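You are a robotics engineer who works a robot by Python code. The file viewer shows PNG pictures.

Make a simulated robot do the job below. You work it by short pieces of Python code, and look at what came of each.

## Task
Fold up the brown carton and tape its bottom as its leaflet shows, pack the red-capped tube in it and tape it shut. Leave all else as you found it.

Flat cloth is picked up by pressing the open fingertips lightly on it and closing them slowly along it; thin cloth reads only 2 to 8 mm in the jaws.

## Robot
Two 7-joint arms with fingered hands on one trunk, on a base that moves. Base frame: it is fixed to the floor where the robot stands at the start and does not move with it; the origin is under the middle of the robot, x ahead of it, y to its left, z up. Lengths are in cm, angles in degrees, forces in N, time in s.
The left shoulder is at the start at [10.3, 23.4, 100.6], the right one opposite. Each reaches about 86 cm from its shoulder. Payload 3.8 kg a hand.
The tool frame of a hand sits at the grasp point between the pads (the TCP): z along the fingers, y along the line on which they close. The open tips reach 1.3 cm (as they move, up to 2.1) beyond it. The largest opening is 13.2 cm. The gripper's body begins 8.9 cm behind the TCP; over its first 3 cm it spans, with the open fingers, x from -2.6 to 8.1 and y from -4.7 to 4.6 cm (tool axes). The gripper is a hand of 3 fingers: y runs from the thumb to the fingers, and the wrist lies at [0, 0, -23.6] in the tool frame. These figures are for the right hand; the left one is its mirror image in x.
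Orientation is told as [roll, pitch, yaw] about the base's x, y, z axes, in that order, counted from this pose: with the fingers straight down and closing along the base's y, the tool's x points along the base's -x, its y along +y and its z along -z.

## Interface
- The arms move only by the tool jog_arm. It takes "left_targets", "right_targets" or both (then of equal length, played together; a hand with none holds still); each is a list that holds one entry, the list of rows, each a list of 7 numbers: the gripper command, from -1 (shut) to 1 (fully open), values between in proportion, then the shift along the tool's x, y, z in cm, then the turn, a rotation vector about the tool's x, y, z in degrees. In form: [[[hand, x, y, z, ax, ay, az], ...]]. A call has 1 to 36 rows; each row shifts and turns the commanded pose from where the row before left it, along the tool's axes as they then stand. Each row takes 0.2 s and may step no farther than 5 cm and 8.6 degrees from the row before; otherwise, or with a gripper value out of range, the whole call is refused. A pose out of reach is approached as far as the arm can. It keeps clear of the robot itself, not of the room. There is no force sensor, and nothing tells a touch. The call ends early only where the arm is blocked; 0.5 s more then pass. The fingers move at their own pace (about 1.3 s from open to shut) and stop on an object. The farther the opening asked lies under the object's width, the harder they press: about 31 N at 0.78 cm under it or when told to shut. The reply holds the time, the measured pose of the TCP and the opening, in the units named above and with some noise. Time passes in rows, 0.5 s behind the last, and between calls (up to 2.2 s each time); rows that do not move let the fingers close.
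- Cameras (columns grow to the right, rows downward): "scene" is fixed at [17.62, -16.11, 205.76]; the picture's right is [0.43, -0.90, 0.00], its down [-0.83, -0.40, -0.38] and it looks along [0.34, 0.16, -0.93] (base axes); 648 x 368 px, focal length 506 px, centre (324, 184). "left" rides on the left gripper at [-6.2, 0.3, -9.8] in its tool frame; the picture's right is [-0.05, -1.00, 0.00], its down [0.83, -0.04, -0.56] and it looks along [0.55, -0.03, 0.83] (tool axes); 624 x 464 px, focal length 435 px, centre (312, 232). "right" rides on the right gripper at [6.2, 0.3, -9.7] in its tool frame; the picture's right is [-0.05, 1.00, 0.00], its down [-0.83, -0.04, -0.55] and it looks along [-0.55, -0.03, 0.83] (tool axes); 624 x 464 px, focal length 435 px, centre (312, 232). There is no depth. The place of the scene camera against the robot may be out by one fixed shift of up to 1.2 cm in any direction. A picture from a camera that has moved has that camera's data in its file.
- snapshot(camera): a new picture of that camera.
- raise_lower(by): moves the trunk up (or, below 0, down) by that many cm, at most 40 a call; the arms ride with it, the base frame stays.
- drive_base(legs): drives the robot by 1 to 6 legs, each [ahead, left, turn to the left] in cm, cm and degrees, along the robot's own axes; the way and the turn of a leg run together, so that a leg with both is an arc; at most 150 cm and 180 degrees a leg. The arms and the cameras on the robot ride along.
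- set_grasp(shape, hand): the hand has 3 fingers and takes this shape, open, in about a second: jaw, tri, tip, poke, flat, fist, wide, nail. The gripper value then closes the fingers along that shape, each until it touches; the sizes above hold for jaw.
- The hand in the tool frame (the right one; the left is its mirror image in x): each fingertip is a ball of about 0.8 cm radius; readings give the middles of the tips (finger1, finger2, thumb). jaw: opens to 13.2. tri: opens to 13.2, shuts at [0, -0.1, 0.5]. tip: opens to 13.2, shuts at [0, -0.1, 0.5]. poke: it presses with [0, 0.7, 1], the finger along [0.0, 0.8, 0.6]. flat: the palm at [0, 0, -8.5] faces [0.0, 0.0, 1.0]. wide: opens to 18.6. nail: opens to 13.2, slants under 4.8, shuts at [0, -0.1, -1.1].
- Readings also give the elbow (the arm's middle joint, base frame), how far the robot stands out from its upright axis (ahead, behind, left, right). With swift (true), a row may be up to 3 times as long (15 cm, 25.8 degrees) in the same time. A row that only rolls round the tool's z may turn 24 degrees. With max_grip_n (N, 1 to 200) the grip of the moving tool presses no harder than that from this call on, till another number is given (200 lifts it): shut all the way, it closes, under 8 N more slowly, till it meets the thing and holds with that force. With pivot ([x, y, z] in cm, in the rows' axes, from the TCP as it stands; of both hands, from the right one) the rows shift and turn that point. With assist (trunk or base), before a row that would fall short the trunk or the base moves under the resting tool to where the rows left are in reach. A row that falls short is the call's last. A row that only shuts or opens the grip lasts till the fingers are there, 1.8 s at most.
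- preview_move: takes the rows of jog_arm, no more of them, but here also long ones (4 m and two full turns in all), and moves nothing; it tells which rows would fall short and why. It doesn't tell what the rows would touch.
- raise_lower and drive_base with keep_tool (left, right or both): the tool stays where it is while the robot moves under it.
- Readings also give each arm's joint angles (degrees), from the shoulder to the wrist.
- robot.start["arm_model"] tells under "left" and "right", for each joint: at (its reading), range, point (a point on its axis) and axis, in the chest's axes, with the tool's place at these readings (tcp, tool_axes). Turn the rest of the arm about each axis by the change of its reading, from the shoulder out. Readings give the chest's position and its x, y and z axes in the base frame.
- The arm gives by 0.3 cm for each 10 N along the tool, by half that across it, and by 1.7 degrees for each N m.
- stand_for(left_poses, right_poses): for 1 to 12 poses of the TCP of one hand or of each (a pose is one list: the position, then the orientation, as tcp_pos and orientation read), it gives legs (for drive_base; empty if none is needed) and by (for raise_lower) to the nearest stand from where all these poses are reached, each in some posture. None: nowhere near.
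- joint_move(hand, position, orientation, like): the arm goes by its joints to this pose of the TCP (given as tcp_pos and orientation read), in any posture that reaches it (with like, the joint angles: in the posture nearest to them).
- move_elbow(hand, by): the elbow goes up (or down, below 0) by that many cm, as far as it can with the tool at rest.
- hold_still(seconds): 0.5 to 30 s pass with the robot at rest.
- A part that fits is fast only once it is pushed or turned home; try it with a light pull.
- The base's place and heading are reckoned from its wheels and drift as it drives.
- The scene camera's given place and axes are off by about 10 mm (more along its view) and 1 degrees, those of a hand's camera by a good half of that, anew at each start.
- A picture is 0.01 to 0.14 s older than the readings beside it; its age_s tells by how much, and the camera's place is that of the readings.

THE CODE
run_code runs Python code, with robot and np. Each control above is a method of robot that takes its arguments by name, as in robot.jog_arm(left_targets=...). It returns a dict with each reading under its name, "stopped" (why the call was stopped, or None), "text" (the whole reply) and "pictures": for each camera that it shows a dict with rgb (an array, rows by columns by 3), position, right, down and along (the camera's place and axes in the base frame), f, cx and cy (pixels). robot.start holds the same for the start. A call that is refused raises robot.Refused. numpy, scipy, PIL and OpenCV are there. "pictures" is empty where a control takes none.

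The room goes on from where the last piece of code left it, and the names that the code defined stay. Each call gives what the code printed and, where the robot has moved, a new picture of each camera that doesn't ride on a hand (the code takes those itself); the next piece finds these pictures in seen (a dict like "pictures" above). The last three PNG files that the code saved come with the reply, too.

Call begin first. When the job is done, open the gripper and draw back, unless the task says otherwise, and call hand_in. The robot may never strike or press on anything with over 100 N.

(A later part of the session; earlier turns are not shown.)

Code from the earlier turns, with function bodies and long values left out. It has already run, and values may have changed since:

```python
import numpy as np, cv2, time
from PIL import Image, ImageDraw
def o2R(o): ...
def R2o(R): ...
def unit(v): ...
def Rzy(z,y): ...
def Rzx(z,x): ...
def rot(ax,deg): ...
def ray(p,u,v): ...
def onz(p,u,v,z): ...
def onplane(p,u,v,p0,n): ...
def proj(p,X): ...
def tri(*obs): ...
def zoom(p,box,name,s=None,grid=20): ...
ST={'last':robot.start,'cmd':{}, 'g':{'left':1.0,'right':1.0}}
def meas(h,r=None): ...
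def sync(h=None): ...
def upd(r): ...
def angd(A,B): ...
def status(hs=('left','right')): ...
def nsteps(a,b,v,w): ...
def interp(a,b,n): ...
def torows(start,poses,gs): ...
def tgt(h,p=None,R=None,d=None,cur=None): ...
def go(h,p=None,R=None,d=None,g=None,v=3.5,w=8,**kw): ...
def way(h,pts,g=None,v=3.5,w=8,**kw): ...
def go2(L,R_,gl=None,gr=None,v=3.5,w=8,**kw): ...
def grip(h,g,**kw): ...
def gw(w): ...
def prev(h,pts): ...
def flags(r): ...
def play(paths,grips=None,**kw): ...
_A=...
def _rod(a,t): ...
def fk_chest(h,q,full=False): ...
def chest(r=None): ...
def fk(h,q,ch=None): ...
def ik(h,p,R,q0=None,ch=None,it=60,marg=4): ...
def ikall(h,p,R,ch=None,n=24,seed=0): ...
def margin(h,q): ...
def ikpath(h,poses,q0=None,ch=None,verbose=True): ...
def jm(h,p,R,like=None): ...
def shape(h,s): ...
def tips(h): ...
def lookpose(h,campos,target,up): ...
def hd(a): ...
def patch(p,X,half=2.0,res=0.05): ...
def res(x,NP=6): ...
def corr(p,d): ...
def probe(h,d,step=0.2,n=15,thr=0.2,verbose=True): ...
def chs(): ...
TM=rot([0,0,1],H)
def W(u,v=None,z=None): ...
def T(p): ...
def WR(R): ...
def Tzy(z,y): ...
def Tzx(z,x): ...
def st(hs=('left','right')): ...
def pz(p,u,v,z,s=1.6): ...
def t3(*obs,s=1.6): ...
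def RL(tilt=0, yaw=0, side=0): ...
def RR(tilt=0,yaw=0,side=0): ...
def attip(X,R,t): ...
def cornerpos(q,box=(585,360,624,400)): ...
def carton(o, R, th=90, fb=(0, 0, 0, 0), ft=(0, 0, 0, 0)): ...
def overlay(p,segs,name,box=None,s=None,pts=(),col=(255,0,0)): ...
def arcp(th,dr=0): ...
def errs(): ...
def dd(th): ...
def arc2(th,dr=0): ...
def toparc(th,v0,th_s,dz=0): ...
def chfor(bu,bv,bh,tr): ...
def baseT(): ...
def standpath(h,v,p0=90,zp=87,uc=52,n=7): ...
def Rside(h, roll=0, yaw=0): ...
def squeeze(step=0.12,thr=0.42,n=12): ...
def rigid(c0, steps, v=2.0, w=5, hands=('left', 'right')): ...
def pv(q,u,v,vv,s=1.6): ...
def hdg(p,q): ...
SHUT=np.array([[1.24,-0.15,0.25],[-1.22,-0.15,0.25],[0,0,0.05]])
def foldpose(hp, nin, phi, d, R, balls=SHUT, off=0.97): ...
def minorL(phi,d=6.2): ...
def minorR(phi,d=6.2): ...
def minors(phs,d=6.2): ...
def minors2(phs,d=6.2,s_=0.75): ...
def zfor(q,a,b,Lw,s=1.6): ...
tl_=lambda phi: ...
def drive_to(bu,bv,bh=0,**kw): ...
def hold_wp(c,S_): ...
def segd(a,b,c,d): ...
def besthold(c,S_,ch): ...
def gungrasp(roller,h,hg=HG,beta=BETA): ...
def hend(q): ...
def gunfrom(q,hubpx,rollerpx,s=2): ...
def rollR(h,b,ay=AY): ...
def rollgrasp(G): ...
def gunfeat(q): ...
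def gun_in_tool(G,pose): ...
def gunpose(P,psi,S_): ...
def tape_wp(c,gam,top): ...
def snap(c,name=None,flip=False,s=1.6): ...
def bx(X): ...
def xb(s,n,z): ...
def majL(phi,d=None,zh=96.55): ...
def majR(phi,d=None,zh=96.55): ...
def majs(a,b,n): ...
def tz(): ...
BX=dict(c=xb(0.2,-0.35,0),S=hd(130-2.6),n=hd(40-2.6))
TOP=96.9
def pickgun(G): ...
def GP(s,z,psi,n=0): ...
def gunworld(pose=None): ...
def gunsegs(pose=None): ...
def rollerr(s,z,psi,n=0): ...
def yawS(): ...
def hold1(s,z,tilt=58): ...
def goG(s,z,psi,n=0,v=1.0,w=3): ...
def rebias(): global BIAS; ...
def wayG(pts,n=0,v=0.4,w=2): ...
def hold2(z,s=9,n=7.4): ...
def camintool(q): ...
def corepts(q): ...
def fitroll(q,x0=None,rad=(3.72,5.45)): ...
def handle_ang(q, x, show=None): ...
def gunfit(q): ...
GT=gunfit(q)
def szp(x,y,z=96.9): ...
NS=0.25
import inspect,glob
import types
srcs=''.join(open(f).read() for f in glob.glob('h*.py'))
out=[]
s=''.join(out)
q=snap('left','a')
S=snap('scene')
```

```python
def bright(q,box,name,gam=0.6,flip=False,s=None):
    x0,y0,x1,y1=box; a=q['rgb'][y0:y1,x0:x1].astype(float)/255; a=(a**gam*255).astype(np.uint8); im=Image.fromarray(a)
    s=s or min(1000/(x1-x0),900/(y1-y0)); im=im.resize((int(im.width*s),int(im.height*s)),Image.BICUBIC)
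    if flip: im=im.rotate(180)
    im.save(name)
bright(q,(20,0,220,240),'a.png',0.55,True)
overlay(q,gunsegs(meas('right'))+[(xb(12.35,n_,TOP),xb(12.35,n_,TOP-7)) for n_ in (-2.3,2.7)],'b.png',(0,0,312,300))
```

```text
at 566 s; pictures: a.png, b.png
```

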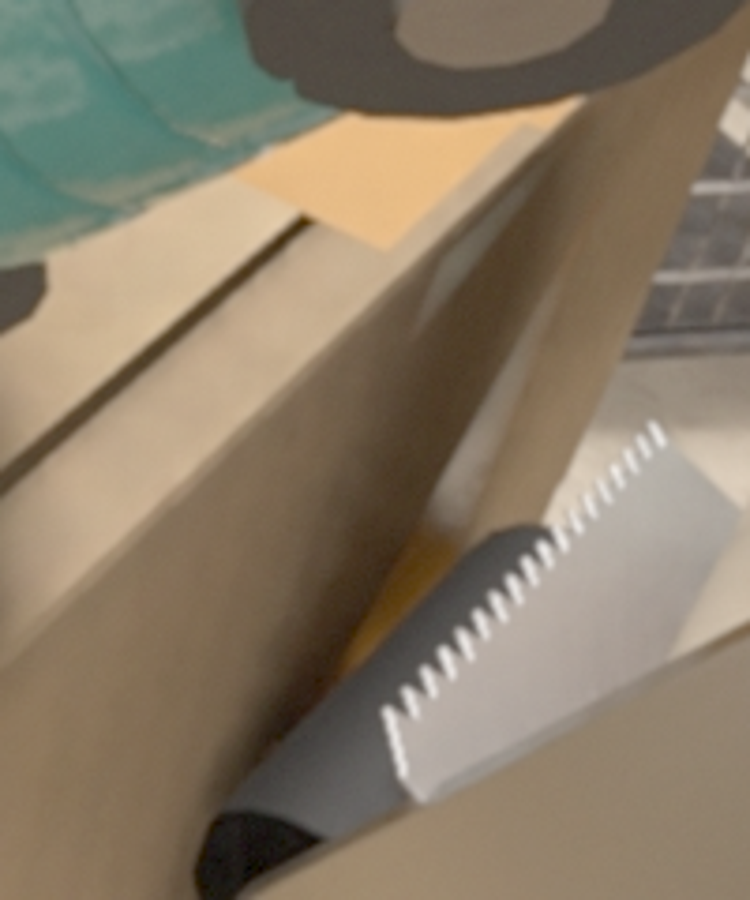

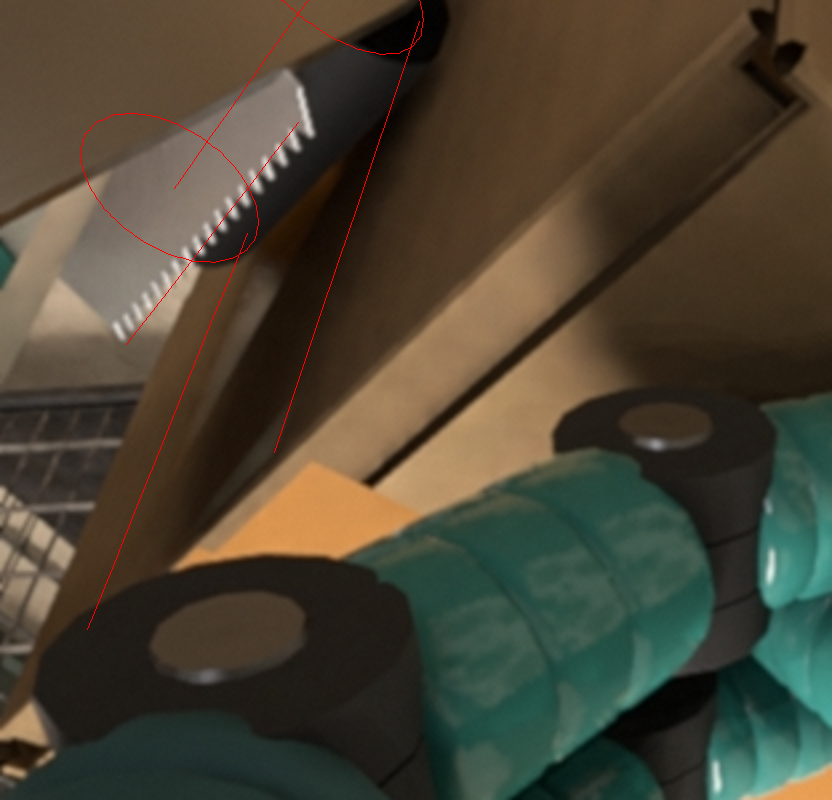

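```python
print('cam',bx(T(q['position']))-[0,0,TOP],T(q['along']))
qr=snap('right'); G2=gunfit(qr); print(G2[0],GT[0],angd(G2[1],GT[1]))
GTold=GT; GT=G2; print(rollerr(13.35,-7,28,NS)); 
overlay(q,gunsegs(meas('right')),'b.png',(0,0,312,300)); GT=GTold
# box edges as seen by the left camera
f=1000/312
for px in [(232,678),(930,20)]: print(bx(pz(q,*px,TOP-0.55,f))-[0,0,TOP])
for px in [(465,602),(965,140)]: print(bx(pz(q,*px,TOP,f))-[0,0,TOP])
for px in [(385,578),(520,640)]: print(bx(pz(q,*px,TOP,f))-[0,0,TOP])
cp=xb(19,17,TOP+8); p,R=lookpose('left',W(cp),W(xb(12.35,0,TOP-3.5)),[0,0,-1]); print(bx(T(p))-[0,0,TOP],T(R[:,2]),angd(R,ST['cmd']['left'][1]))
print(ik('left',p,R))
```

```text
cam [15.   12.57  7.04] [-0.09 -0.85 -0.52]
roll [ 0.79 -0.14 -0.57] tilt [-3.47 -2.78] ang 227.2 q 2.00 res 0.021
[ 3.63 11.7   0.18] [ 3.39 11.78 -0.07] 2.6283267256102874
roller s 13.22 n 0.41 z -6.80 psi 28.3 axis(s,z) -1.7 1.6 | d [-0.13  0.16  0.2 ]
[11.85 -0.85 -0.55]
[11.95  9.06 -0.55]
[11.23  2.8   0.  ]
[11.54  8.96  0.  ]
[11.84  2.61  0.  ]
[10.63  2.65  0.  ]
[15.55  7.97  1.59] [-0.21 -0.35 -0.91] 26.334109833486018
(array([113.51,  76.63, -76.71,  72.83, -55.35,  99.2 ,  -8.43]), np.float64(0.0011404315163510007), np.float64(0.007640407091447159))
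at 568 s; pictures: b.png
```

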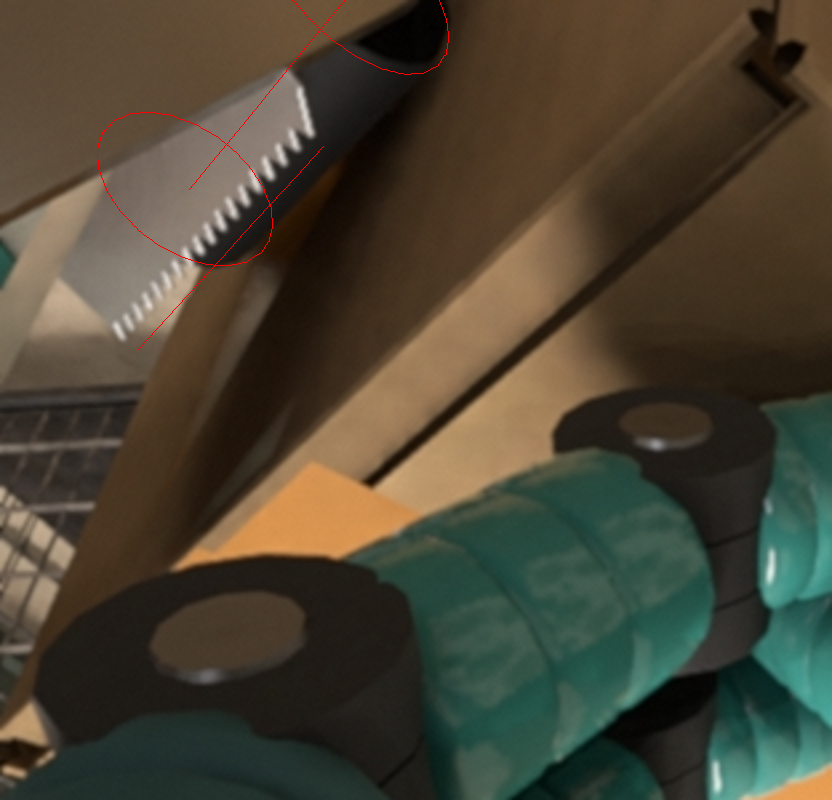

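```python
GT=G2
goG(13.55,-6.9,28.3,0.35,v=0.2,w=1)
go('left',d=[0,0,2],v=0.7)
cp=xb(23,18,TOP+9); p,R=lookpose('left',W(cp),W(xb(12.35,0,TOP-1)),[0,0,-1]); print(bx(T(p))-[0,0,TOP],T(R[:,2]))
go('left',p,R,v=1.5,w=5); st()
q=snap('left','a',flip=True); bright(q,(150,60,450,330),'b.png',0.6,True)
```

```text
roller s 13.42 n 0.29 z -6.79 psi 28.1 axis(s,z) -0.1 0.2 | d [-0.13 -0.06  0.11] w 9.42
[17.79  9.06  3.76] [-0.19 -0.47 -0.86]
L T [ 51.53  18.15 100.49] z [-0.19 -0.47 -0.86] y [-0.91  0.41 -0.03] w 0.0 | err [ 0.04  0.08 -0.17] 0.1 | q [110  81 -72  69 -50 101  -4] elb [ 27.  34. 116.]
R T [43.31 15.42 99.93] z [ 0.84  0.55 -0.02] y [ 0.16 -0.29 -0.94] w 9.42 | err [-0.   -0.02  0.1 ] 0.3 | q [ 112    5  -85  101   -8  -87 -102] elb [ 36. -24. 105.]
at 574 s; pictures: scene, a.png, b.png
```

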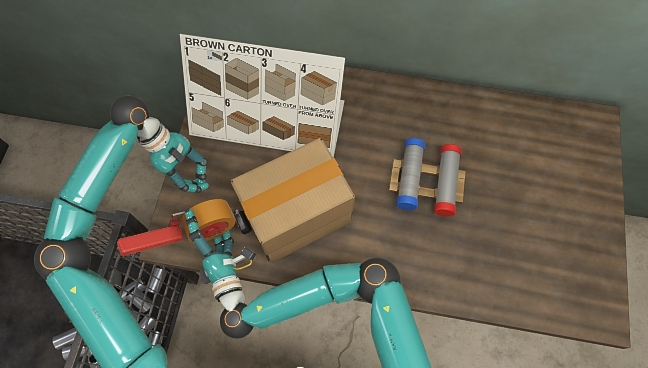

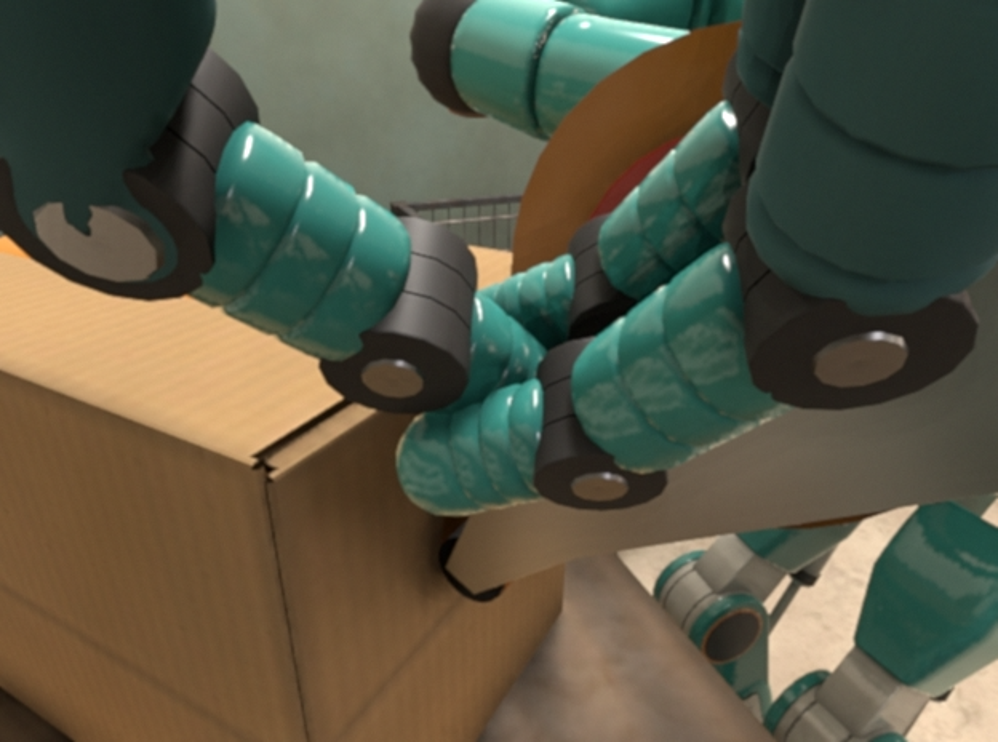

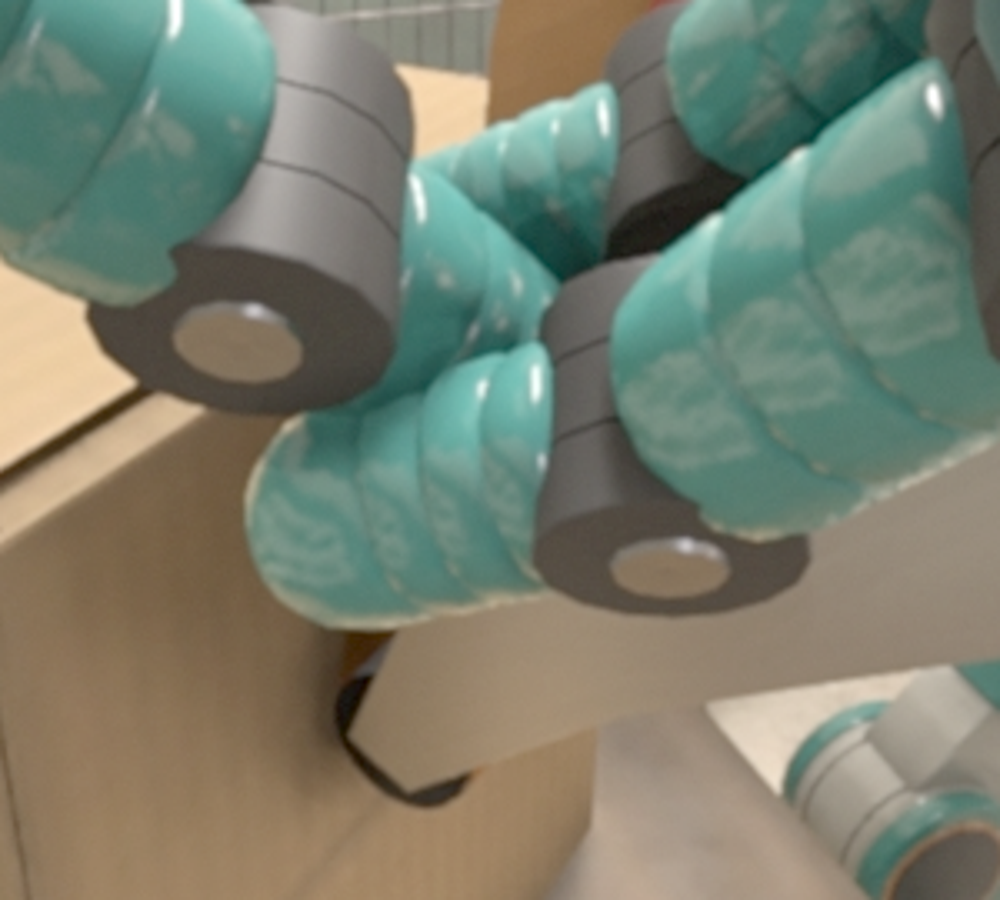

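```python
cp=xb(20,18,TOP+7); p,R=lookpose('left',W(cp),W(xb(12.35,0,TOP+5)),[0,0,-1]); print(bx(T(p))-[0,0,TOP],T(R[:,2]),ik('left',p,R))
go('left',p,R,v=1.5,w=5); st()
q=snap('left','a',flip=True); bright(q,(200,0,420,200),'b.png',0.6,True)
```

```text
[15.57  7.38  5.55] [-0.38 -0.67 -0.64] (array([113.  ,  71.8 , -82.38,  51.47, -30.43, 110.99, -16.55]), np.float64(0.003960047506392761), np.float64(0.021355195652098063))
L T [ 51.55  15.25 102.17] z [-0.38 -0.67 -0.64] y [-0.85  0.52 -0.04] w 0.0 | err [ 0.04 -0.03 -0.28] 0.6 | q [107  71 -69  51 -38 113 -13] elb [ 31.  31. 113.]
R T [43.45 15.44 99.8 ] z [ 0.84  0.55 -0.02] y [ 0.16 -0.29 -0.94] w 9.42 | err [ 0.14  0.01 -0.03] 0.3 | q [ 112    5  -85  101   -8  -88 -102] elb [ 36. -24. 105.]
at 578 s; pictures: scene, a.png, b.png
```

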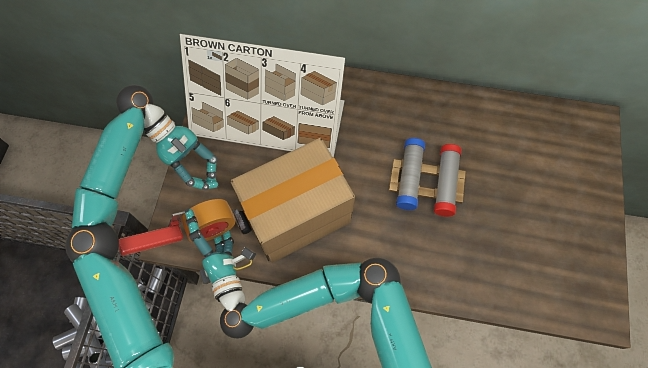

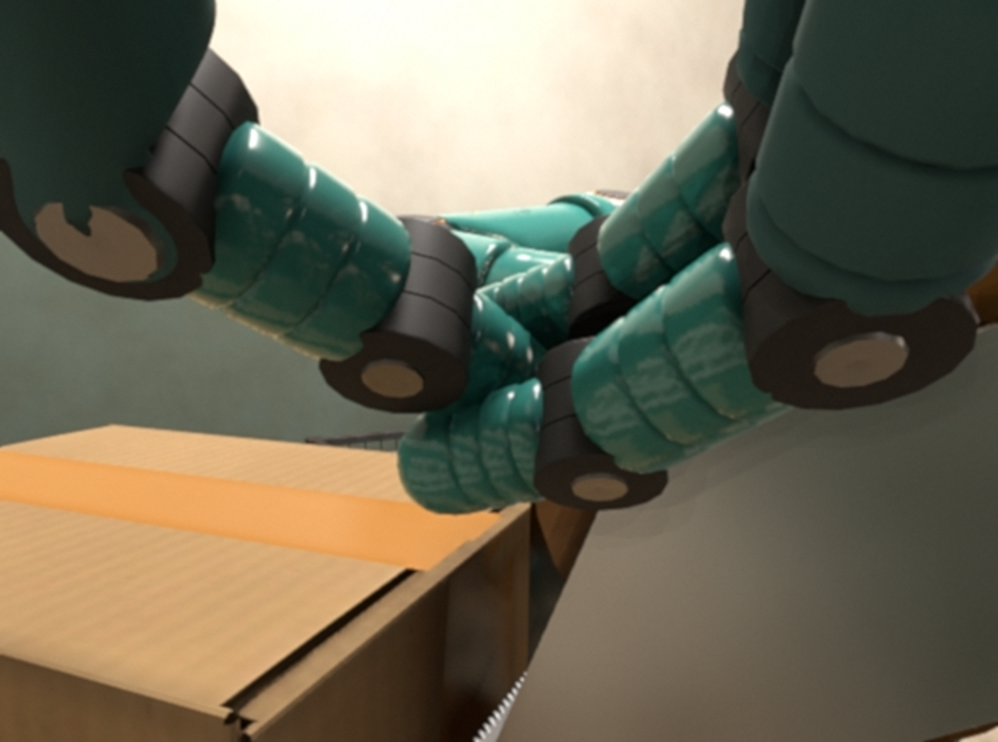

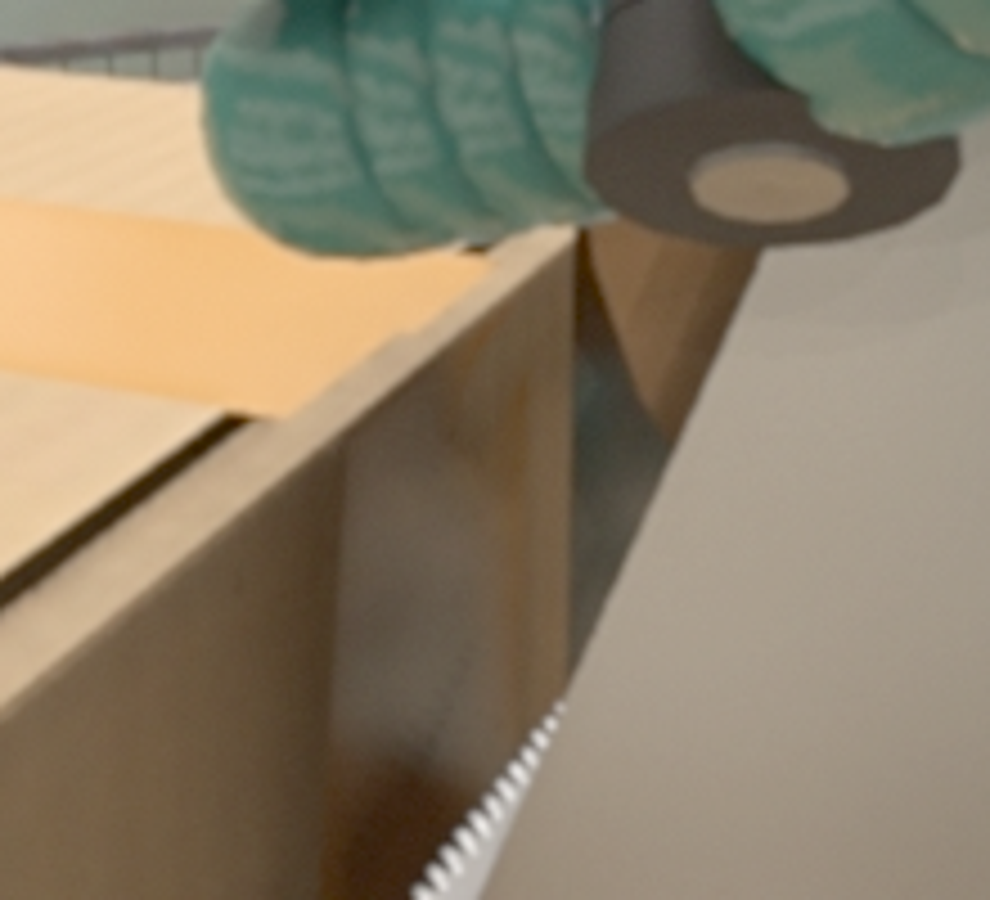

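```python
cp=xb(16,19,TOP+6.5); p,R=lookpose('left',W(cp),W(xb(12.8,0,TOP+2)),[0,0,-1]); print(bx(T(p))-[0,0,TOP],T(R[:,2]),ik('left',p,R))
go('left',p,R,v=1.5,w=5)
q0=snap('left'); bright(q0,(200,0,420,200),'a.png',0.6,True)
goG(14.5,-6.9,28.3,0.35,v=0.3,w=1)
q=snap('left','c',flip=True); bright(q,(200,0,420,200),'b.png',0.6,True)
```

```text
[14.21  7.91  3.6 ] [-0.47 -0.5  -0.73] (array([ 132.79,   57.47, -134.42,   41.97,   -9.46,  111.  ,  -44.8 ]), np.float64(0.018939840710112454), np.float64(0.08363864584066655))
roller s 14.48 n 0.26 z -6.93 psi 28.4 axis(s,z) -0.2 0.2 | d [-0.02 -0.09 -0.03] w 9.42
at 586 s; pictures: scene, a.png, c.png, b.png
```

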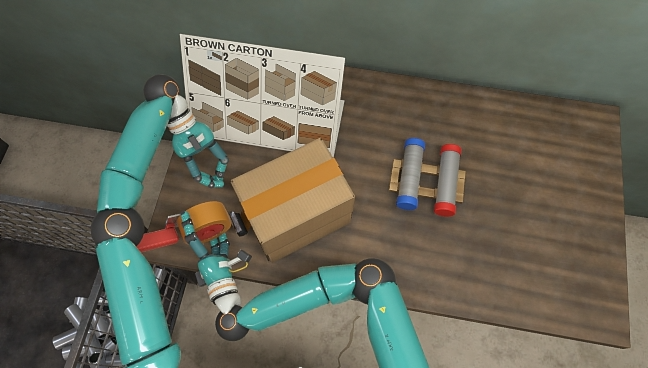

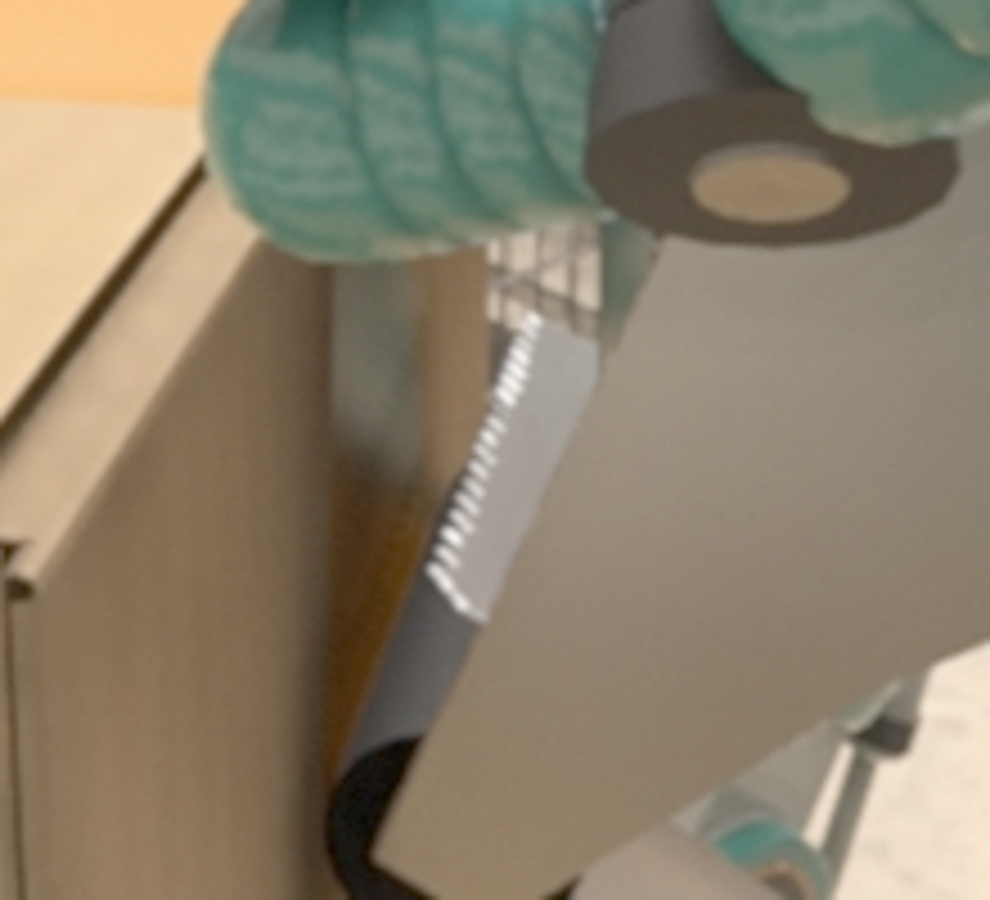

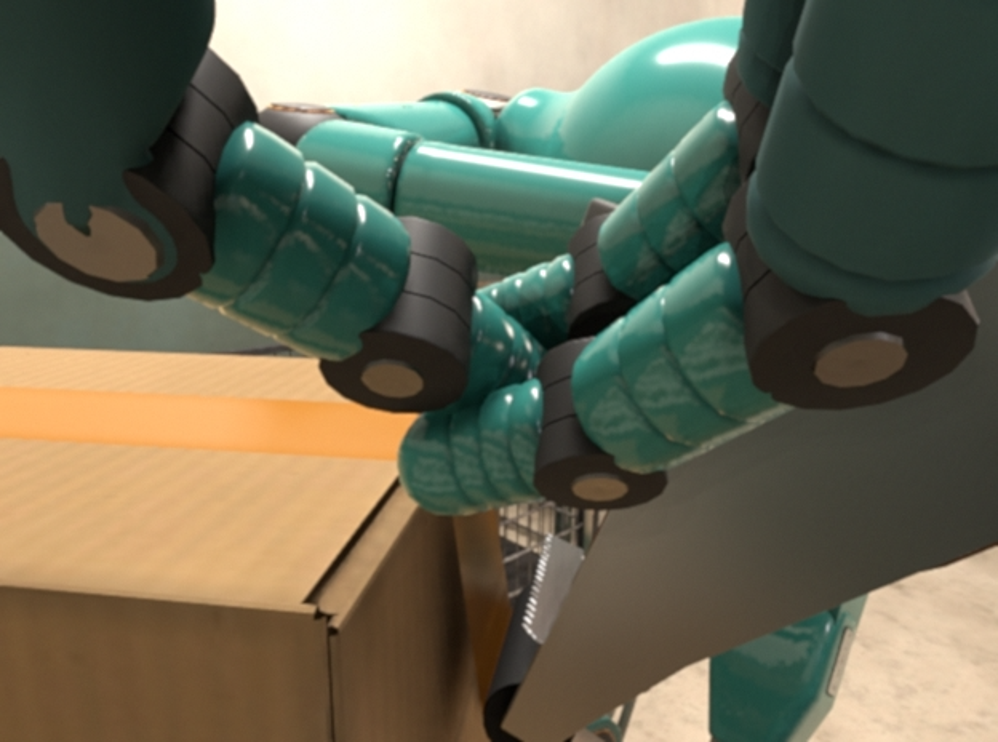

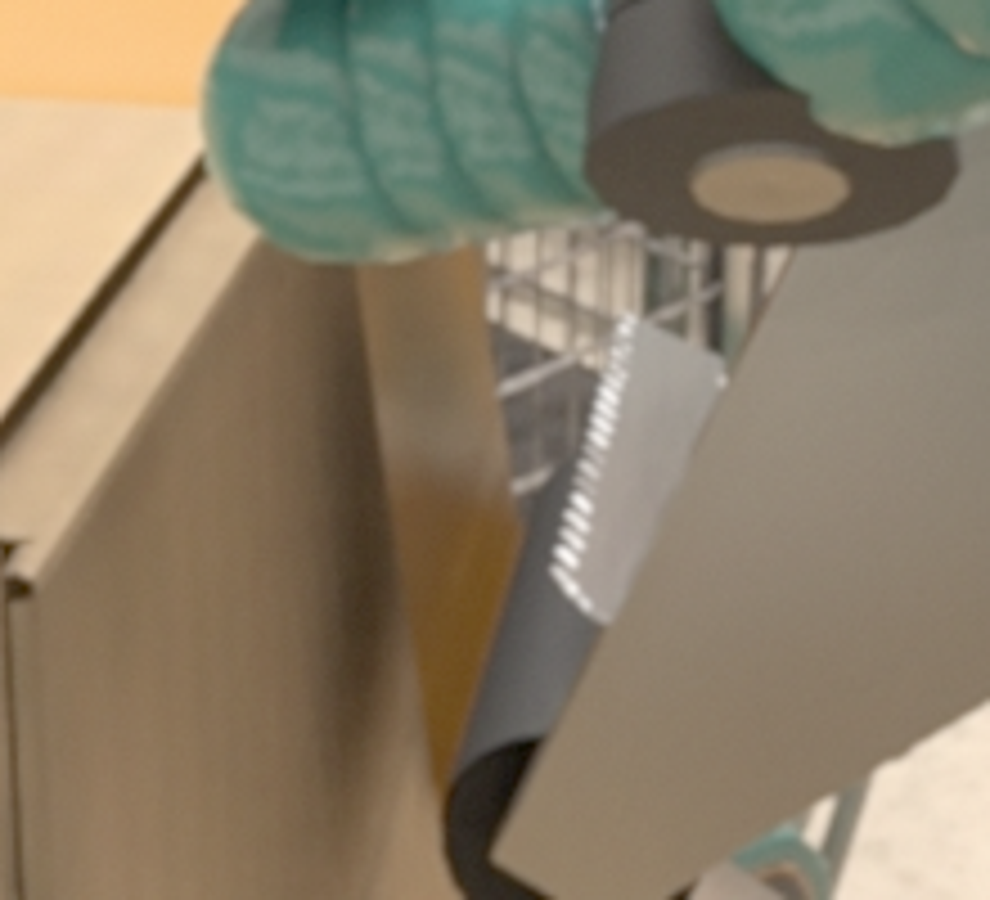

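```python
S=snap('scene'); zoom(S,(210,180,290,260),'a.png',grid=0,s=10)
def hold3(z,s=1,n=0.3,tilt=-12):
    R=RL(tilt,np.degrees(np.arctan2(BX['n'][1],BX['n'][0])))
    B=SHUT@(TM.T@R).T; k=np.argmin(B[:,2]); return attip(xb(s,n,TOP+0.8+z),R,SHUT[k]),R
P=[hold2(4,9,9),hold3(4,1,5),hold3(1.0)]
ikpath('left',P); 
way('left',P,v=2,w=6); st()
q=snap('left','b',flip=True)
```

```text
[ 135   72 -105   70  -41   84   14] 0.0 0.0 elb [ 21.  35. 123.]
[ 136   51 -101   57  -51   96  -19] 0.0 0.0 elb [ 29.  27. 123.]
[ 135   55 -100   74  -52   89  -10] 0.0 0.0 elb [ 28.  29. 123.]
L T [53.85 -1.15 98.98] z [-0.17 -0.12 -0.98] y [-0.61  0.79  0.  ] w 0.0 | err [ 0.11  0.02 -0.22] 0.1 | q [ 137   54 -103   74  -50   87  -11] elb [ 34.  20. 123.]
R T [42.61 16.18 99.87] z [ 0.84  0.55 -0.02] y [ 0.16 -0.28 -0.95] w 9.42 | err [-0.12 -0.01  0.04] 0.3 | q [ 113    3  -85  100   -8  -88 -101] elb [ 36. -23. 105.]
at 593 s; pictures: scene, a.png, b.png
```

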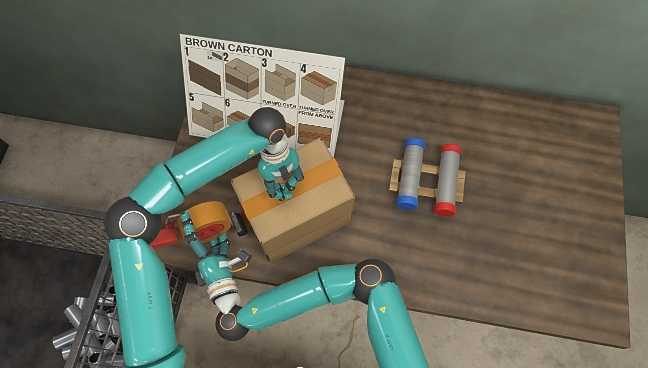

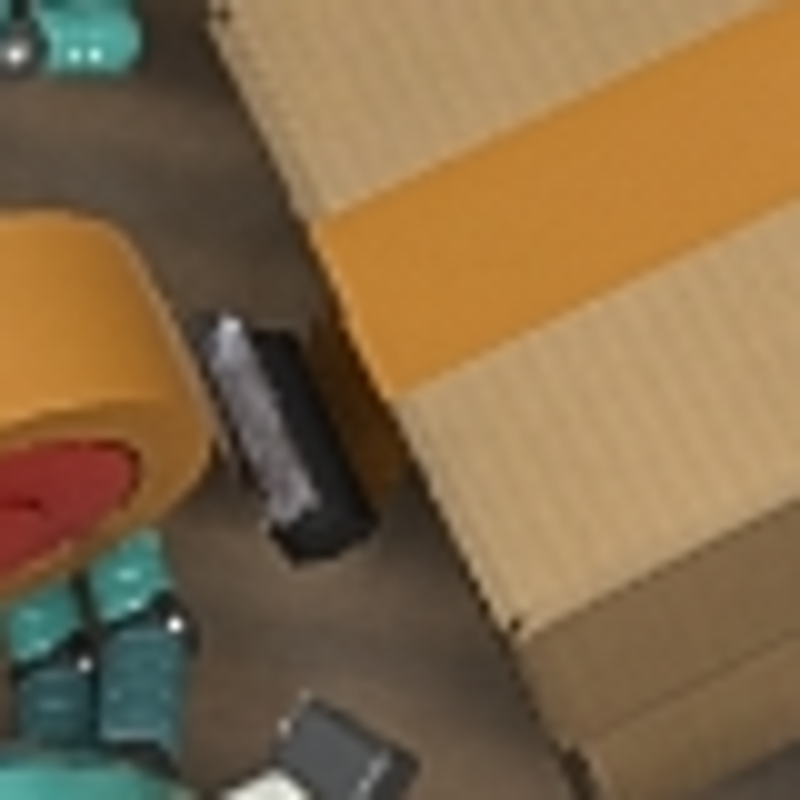

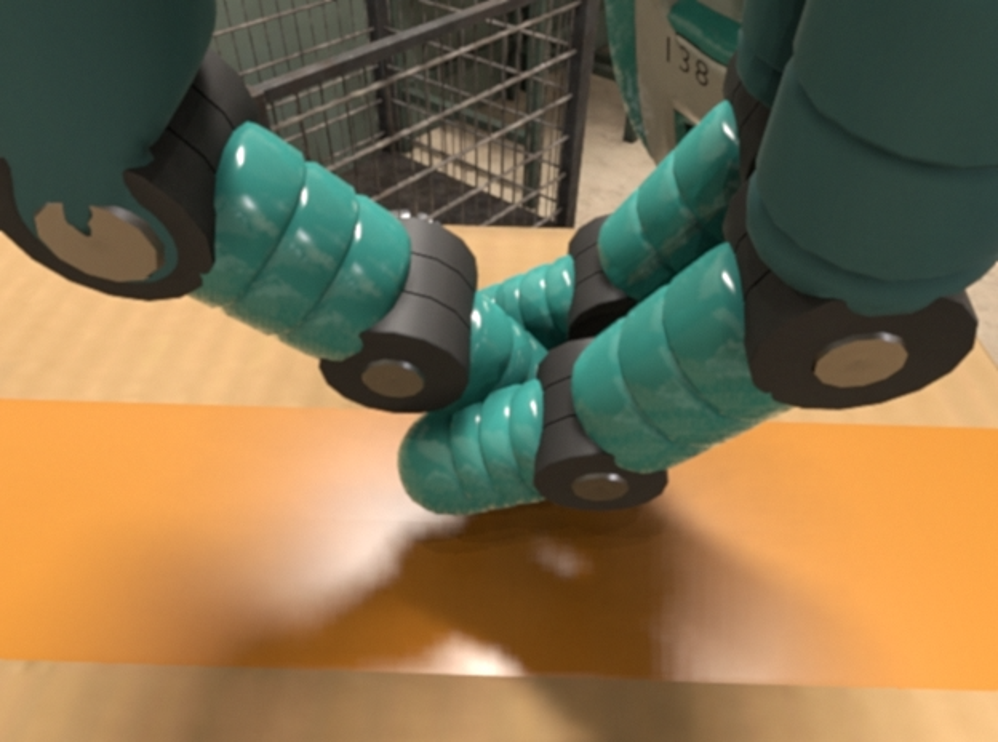

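```python
for px in [(231.5,181.3),(262,243.2)]: print(bx(pz(S,*px,TOP-0.3,1)))
for z in (0.3,-0.1,-0.4,-0.7):
    go('left',*hold3(z),v=0.3); print(z,T(meas('left')[0]-ST['cmd']['left'][0]),T(tips('left'))[:,2].min())
wayG([(14.0,-7.0,12)],0.35)
for s_ in (13.6,13.4,13.2,13.0):
    wayG([(s_,-7.0,12)],0.35,v=0.2)
st()
S=snap('scene'); zoom(S,(210,180,290,260),'a.png',grid=0,s=10)
```

```text
[11.4   8.57 96.6 ]
[11.3 -8.6 96.6]
0.3 [ 0.17  0.08 -0.36] 97.77607793648828
-0.1 [ 0.01  0.01 -0.01] 97.73347169264565
-0.4 [0.03 0.02 0.26] 97.7061503531615
-0.7 [-0.07  0.07  0.48] 97.69886838153671
roller s 13.94 n 0.21 z -6.87 psi 12.0 axis(s,z) -0.0 0.0 | d [-0.06 -0.14  0.13] w 9.42
roller s 13.42 n 0.32 z -6.79 psi 12.0 axis(s,z) -0.0 0.0 | d [-0.18 -0.03  0.21] w 9.42
roller s 13.20 n 0.32 z -6.98 psi 12.0 axis(s,z) -0.0 0.0 | d [-0.2  -0.03  0.02] w 9.42
roller s 13.15 n 0.28 z -7.03 psi 12.0 axis(s,z) -0.1 -0.1 | d [-0.05 -0.07 -0.03] w 9.42
roller s 13.09 n 0.25 z -7.00 psi 12.2 axis(s,z) -0.1 -0.1 | d [ 0.09 -0.1   0.  ] w 9.37
L T [53.66 -1.08 97.96] z [-0.16 -0.13 -0.98] y [-0.61  0.79 -0.01] w 0.0 | err [-0.08  0.08  0.46] 0.5 | q [ 138   54 -106   75  -49   85  -11] elb [ 34.  20. 124.]
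R T [41.98 17.05 97.39] z [ 0.84  0.54 -0.01] y [ 0.31 -0.49 -0.82] w 9.37 | err [-0.15  0.09  0.09] 0.2 | q [ 116    0  -92   96   -7  -89 -110] elb [ 35. -22. 106.]
at 604 s; pictures: scene, a.png
```

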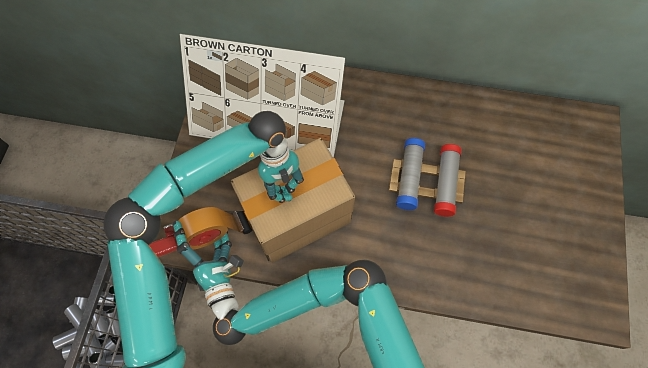

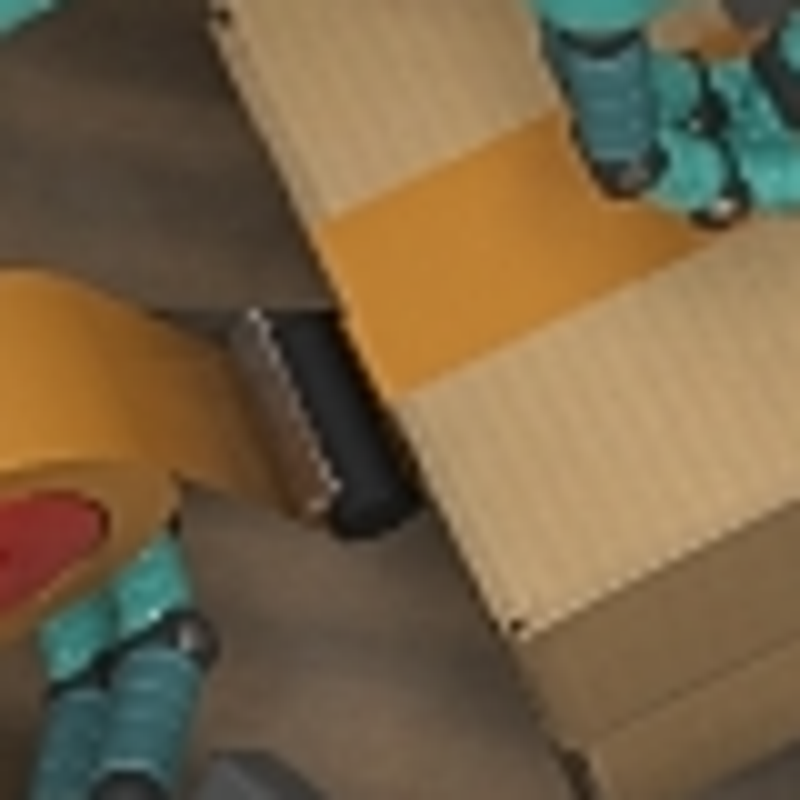

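```python
for s_ in (12.8,12.6):
    wayG([(s_,-7.0,12)],0.35,v=0.2)
wayG([(12.6,-7.8,12)],0.35,v=0.2); errs()
S=snap('scene'); zoom(S,(210,180,290,260),'a.png',grid=0,s=10)
wayG([(13.3,-7.8,12),(14.6,-7.8,12)],0.35,v=0.3)
S=snap('scene'); zoom(S,(210,180,290,260),'b.png',grid=0,s=10)
```

```text
roller s 12.98 n 0.28 z -7.03 psi 12.5 axis(s,z) 0.0 -0.1 | d [ 0.18 -0.07 -0.03] w 9.34
roller s 12.88 n 0.29 z -7.09 psi 12.7 axis(s,z) 0.0 -0.1 | d [ 0.28 -0.06 -0.09] w 9.33
roller s 12.86 n 0.29 z -7.89 psi 12.6 axis(s,z) -0.0 -0.0 | d [ 0.26 -0.06 -0.09] w 9.33
Lerr [ 0.1  -0.1   0.51] Rerr [-0.22  0.19  0.06] [-0.01, 0.33, -0.01] [[1.14, 5.73, 0.51], [-1.22, 5.38, 0.63], [-0.02, -5.86, 0.38]]
roller s 14.43 n 0.10 z -7.70 psi 11.9 axis(s,z) -0.3 -0.2 | d [-0.17 -0.25  0.1 ] w 9.34
at 608 s; pictures: scene, a.png, b.png
```

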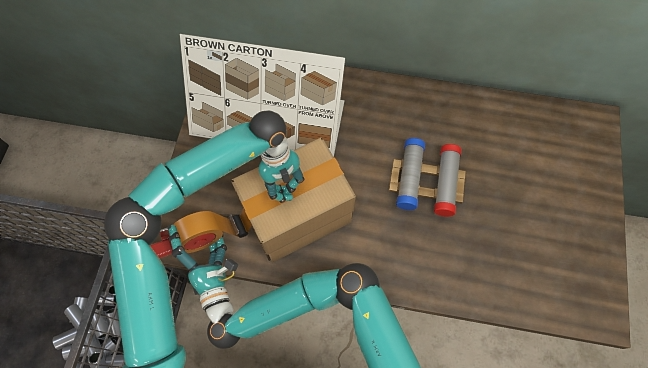

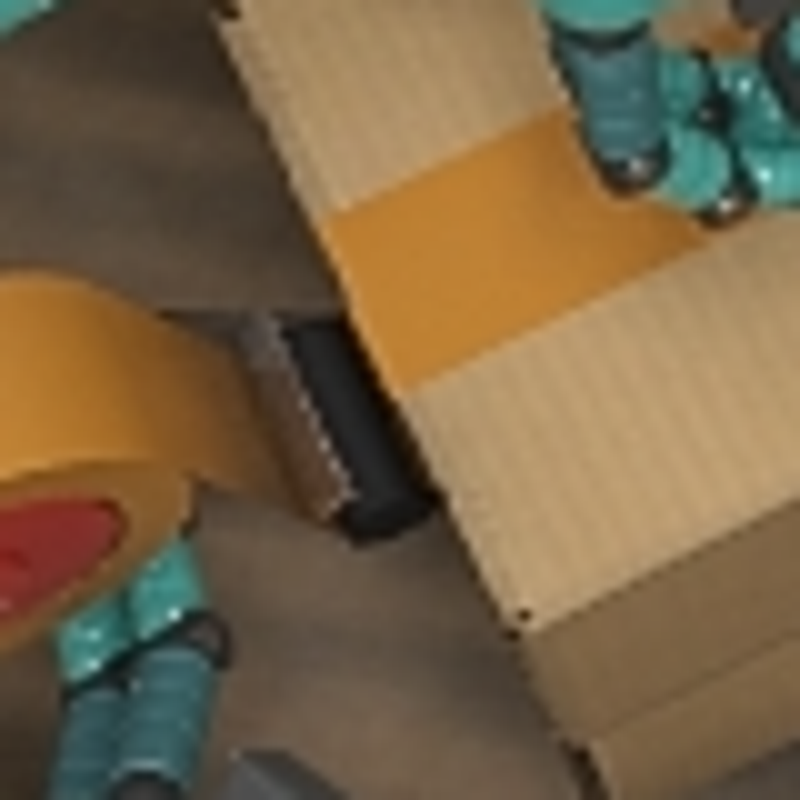

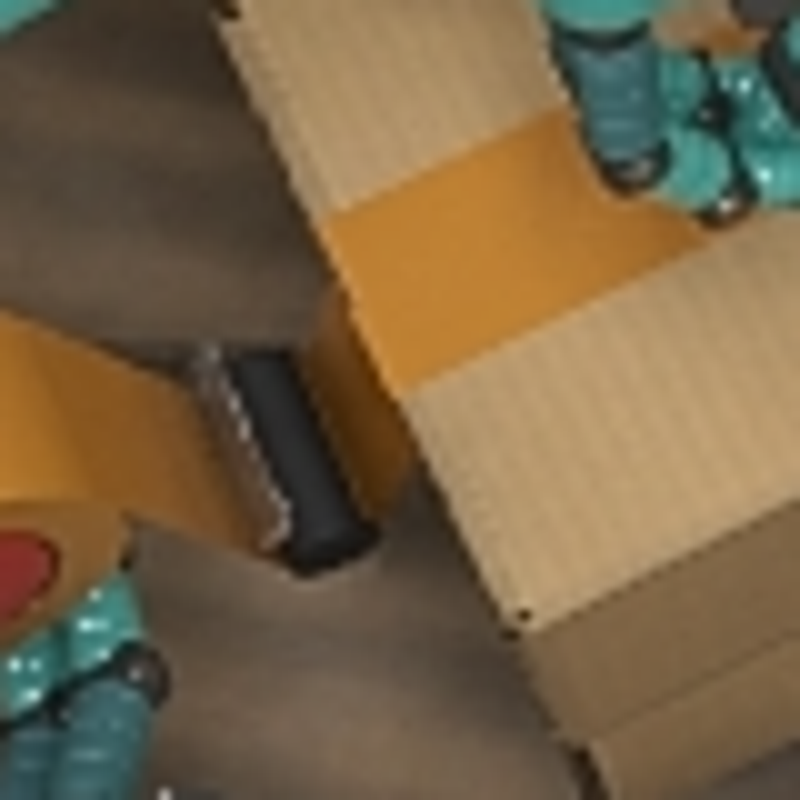

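```python
def wallpose(X,nout,R,gap=0.0,balls=SHUT):
    # shut fingertips against a wall at X (table frame) with outward normal nout
    B=balls@(TM.T@R).T; m=B.mean(0); k=np.min((B-m)@nout)
    return W(np.array(X)+nout*(0.8+gap-k)-m),R
Sx,Nx,Zx=BX['S'],BX['n'],np.array([0,0,1.])
for tS in (10,20):
  for tn in (0,20,35):
    z=unit(-Zx+Sx*np.tan(np.radians(tS))+Nx*np.tan(np.radians(tn)))
    R=Tzx(z,Sx)
    for gap,zz in ((0,-3.5),(2,4)):
        p,R=wallpose(xb(-12.5,0.3,TOP+zz),-Sx,R,gap); q_,e,a=ik('left',p,R)
        print(tS,tn,gap,np.round(q_),round(e,1),round(a,1))
print(_A['left'][3].T)
```

```text
10 0 0 [ 129.   14.  -96.   30.  -67.  100. -111.] 7.1 10.8
10 0 2 [ 130.  -14. -104.    6.  -69.  111. -148.] 20.9 50.5
10 20 0 [ 131.    8. -106.   21.  -76.   93. -103.] 0.0 0.0
10 20 2 [ 134.   -5.  -99.   10.  -83.  102. -121.] 9.1 19.8
10 35 0 [ 136.   13. -112.   45.  -84.   87.  -83.] 0.0 0.0
10 35 2 [ 138.    2. -111.   18.  -81.   94. -101.] 0.0 0.0
20 0 0 [ 129.    7. -103.   17.  -66.  109. -121.] 7.7 12.8
20 0 2 [ 138.   -7. -143.    6.   -5.  111. -137.] 21.3 38.9
20 20 0 [ 125.  -18. -105.    6.  -86.  105. -129.] 16.4 35.9
20 20 2 [ 139.   11. -100.   32.  -79.  107. -102.] 6.7 5.6
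20 35 0 [ 128.   -1. -102.   15.  -96.   98.  -98.] 0.3 0.5
20 35 2 [ 134.   -7. -105.   16.  -92.  101. -110.] 7.5 17.0
[[ -66.  -23. -147.    2. -164. -115. -172.]
 [ 170.  147.  147.  144.  164.  115.  172.]]
at 608 s; pictures: none, as the robot has not moved
```

```python
print(baseT(),chest()[0],chfor(*baseT(),8)[0])
def hookR(tS=20,tn=20): return Tzx(unit(-Zx+Sx*np.tan(np.radians(tS))+Nx*np.tan(np.radians(tn))),Sx)
for bu,bv in ((4,-13.5),(8,-13.5),(4,-20),(8,-20),(4,-25),(0,-25)):
    ch=chfor(bu,bv,0,8); o=[]
    for gap,zz in ((0,-3.5),(2,4)):
        q_,e,a=ik('left',*wallpose(xb(-12.5,0.3,TOP+zz),-Sx,hookR(),gap),ch=ch); o.append((round(e,1),round(margin('left',q_))))
    for s_,z_,ps in ((13,-8,0),(13,-8,30),(14,-8,60)):
        q_,e,a=ik('right',*GP(s_,z_,ps),ch=ch); o.append((round(e,1),round(margin('right',q_)),np.round(q_).astype(int).tolist()))
    print(bu,bv,o)
```

```text
(np.float64(-1.4880272604811882), np.float64(-13.473985114733681), -0.3000000000000007) [  5.36 -12.78 108.53] [  5.95 -12.38 108.03]
4 -13.5 [(np.float64(0.0), 14), (np.float64(1.3), 7), (np.float64(0.0), 14, [118, -9, -97, 98, -7, -100, -117]), (np.float64(0.0), 17, [112, 1, -85, 108, -9, -98, -102]), (np.float64(0.0), 23, [102, 10, -75, 117, -11, -92, -85])]
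8 -13.5 [(np.float64(0.0), 16), (np.float64(0.0), 8), (np.float64(0.0), 10, [117, -13, -96, 99, -6, -105, -118]), (np.float64(0.0), 11, [111, -3, -86, 110, -10, -104, -103]), (np.float64(0.0), 15, [102, 5, -77, 120, -13, -100, -86])]
4 -20 [(np.float64(0.0), 18), (np.float64(0.0), 10), (np.float64(0.0), 5, [119, -18, -95, 80, -5, -91, -118]), (np.float64(0.0), 15, [114, -8, -84, 92, -8, -91, -102]), (np.float64(0.0), 23, [104, 0, -75, 102, -11, -88, -85])]
8 -20 [(np.float64(0.0), 18), (np.float64(0.0), 11), (np.float64(2.0), 4, [116, -19, -94, 84, -7, -97, -122]), (np.float64(0.0), 11, [114, -12, -84, 94, -9, -97, -102]), (np.float64(0.0), 19, [104, -4, -76, 105, -13, -94, -85])]
4 -25 [(np.float64(0.0), 20), (np.float64(0.0), 12), (np.float64(10.9), 4, [127, -19, -94, 69, -3, -95, -114]), (np.float64(0.0), 7, [116, -16, -82, 77, -7, -85, -101]), (np.float64(0.0), 15, [107, -8, -74, 89, -11, -83, -84])]
0 -25 [(np.float64(0.0), 19), (np.float64(0.0), 11), (np.float64(7.4), 4, [120, -19, -96, 62, -3, -84, -118]), (np.float64(0.0), 9, [116, -14, -82, 74, -7, -79, -101]), (np.float64(0.0), 18, [107, -5, -73, 85, -10, -77, -83])]
at 608 s; pictures: none, as the robot has not moved
```

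```python
go('left',*hold3(5),v=1.5)
cR=ST['cmd']['right']
drive_to(4,-16,-0.3,keep_tool='both'); print(rollerr(14.6,-7.8,12,0.35)); st()
P=[wallpose(xb(-6,0.3,TOP+5),-Sx,hookR(5,10),0),wallpose(xb(-12.5,0.3,TOP+3.5),-Sx,hookR(),2.5)]
ikpath('left',P); way('left',P,v=2,w=6); st()
q=snap('left','a',flip=True); S=snap('scene'); zoom(S,(180,100,400,290),'b.png',grid=0)
```

```text
base [  3.2 -16.3   0.1] None {}
roller s 14.58 n 0.18 z -7.85 psi 12.0 axis(s,z) -0.2 -0.1 | d [-0.02 -0.17 -0.05]
L T [ 53.72  -1.04 103.05] z [-0.16 -0.12 -0.98] y [-0.61  0.8   0.  ] w 0.0 | err [0. 0. 0.] 0.0 | q [ 144   64 -104   88  -48   88   -6] elb [ 36.  22. 126.]
R T [41.01 18.23 96.5 ] z [ 0.84  0.54 -0.01] y [ 0.31 -0.49 -0.82] w 9.34 | err [0. 0. 0.] 0.0 | q [ 116  -11  -91   91   -6  -95 -111] elb [ 37. -19. 105.]
[140  45 -95  77 -71  94 -84] 0.0 0.0 elb [ 36.  22. 125.]
[ 135    0 -104    6  -80  109 -111] 0.4 0.6 elb [ 40.  -0. 115.]
EXTRA {'left hand out of reach, approached as far as the arm can': 'row 21 (row 21: the arm is stretched; short by 0.5 cm and 1.0 degrees)'}
STOPPED: None
L T [ 65.51 -14.41 100.64] z [ 0.06  0.44 -0.9 ] y [0.75 0.57 0.33] w 0.0 | err [0. 0. 0.] 0.0 | q [ 136    6 -103   18  -78  108 -105] elb [ 40.  -8. 117.]
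R T [41.01 18.26 96.49] z [ 0.84  0.54 -0.01] y [ 0.31 -0.49 -0.82] w 9.34 | err [-0.    0.03 -0.01] 0.1 | q [ 116  -11  -91   91   -6  -95 -111] elb [ 37. -19. 104.]
at 618 s; pictures: scene, a.png, b.png
```

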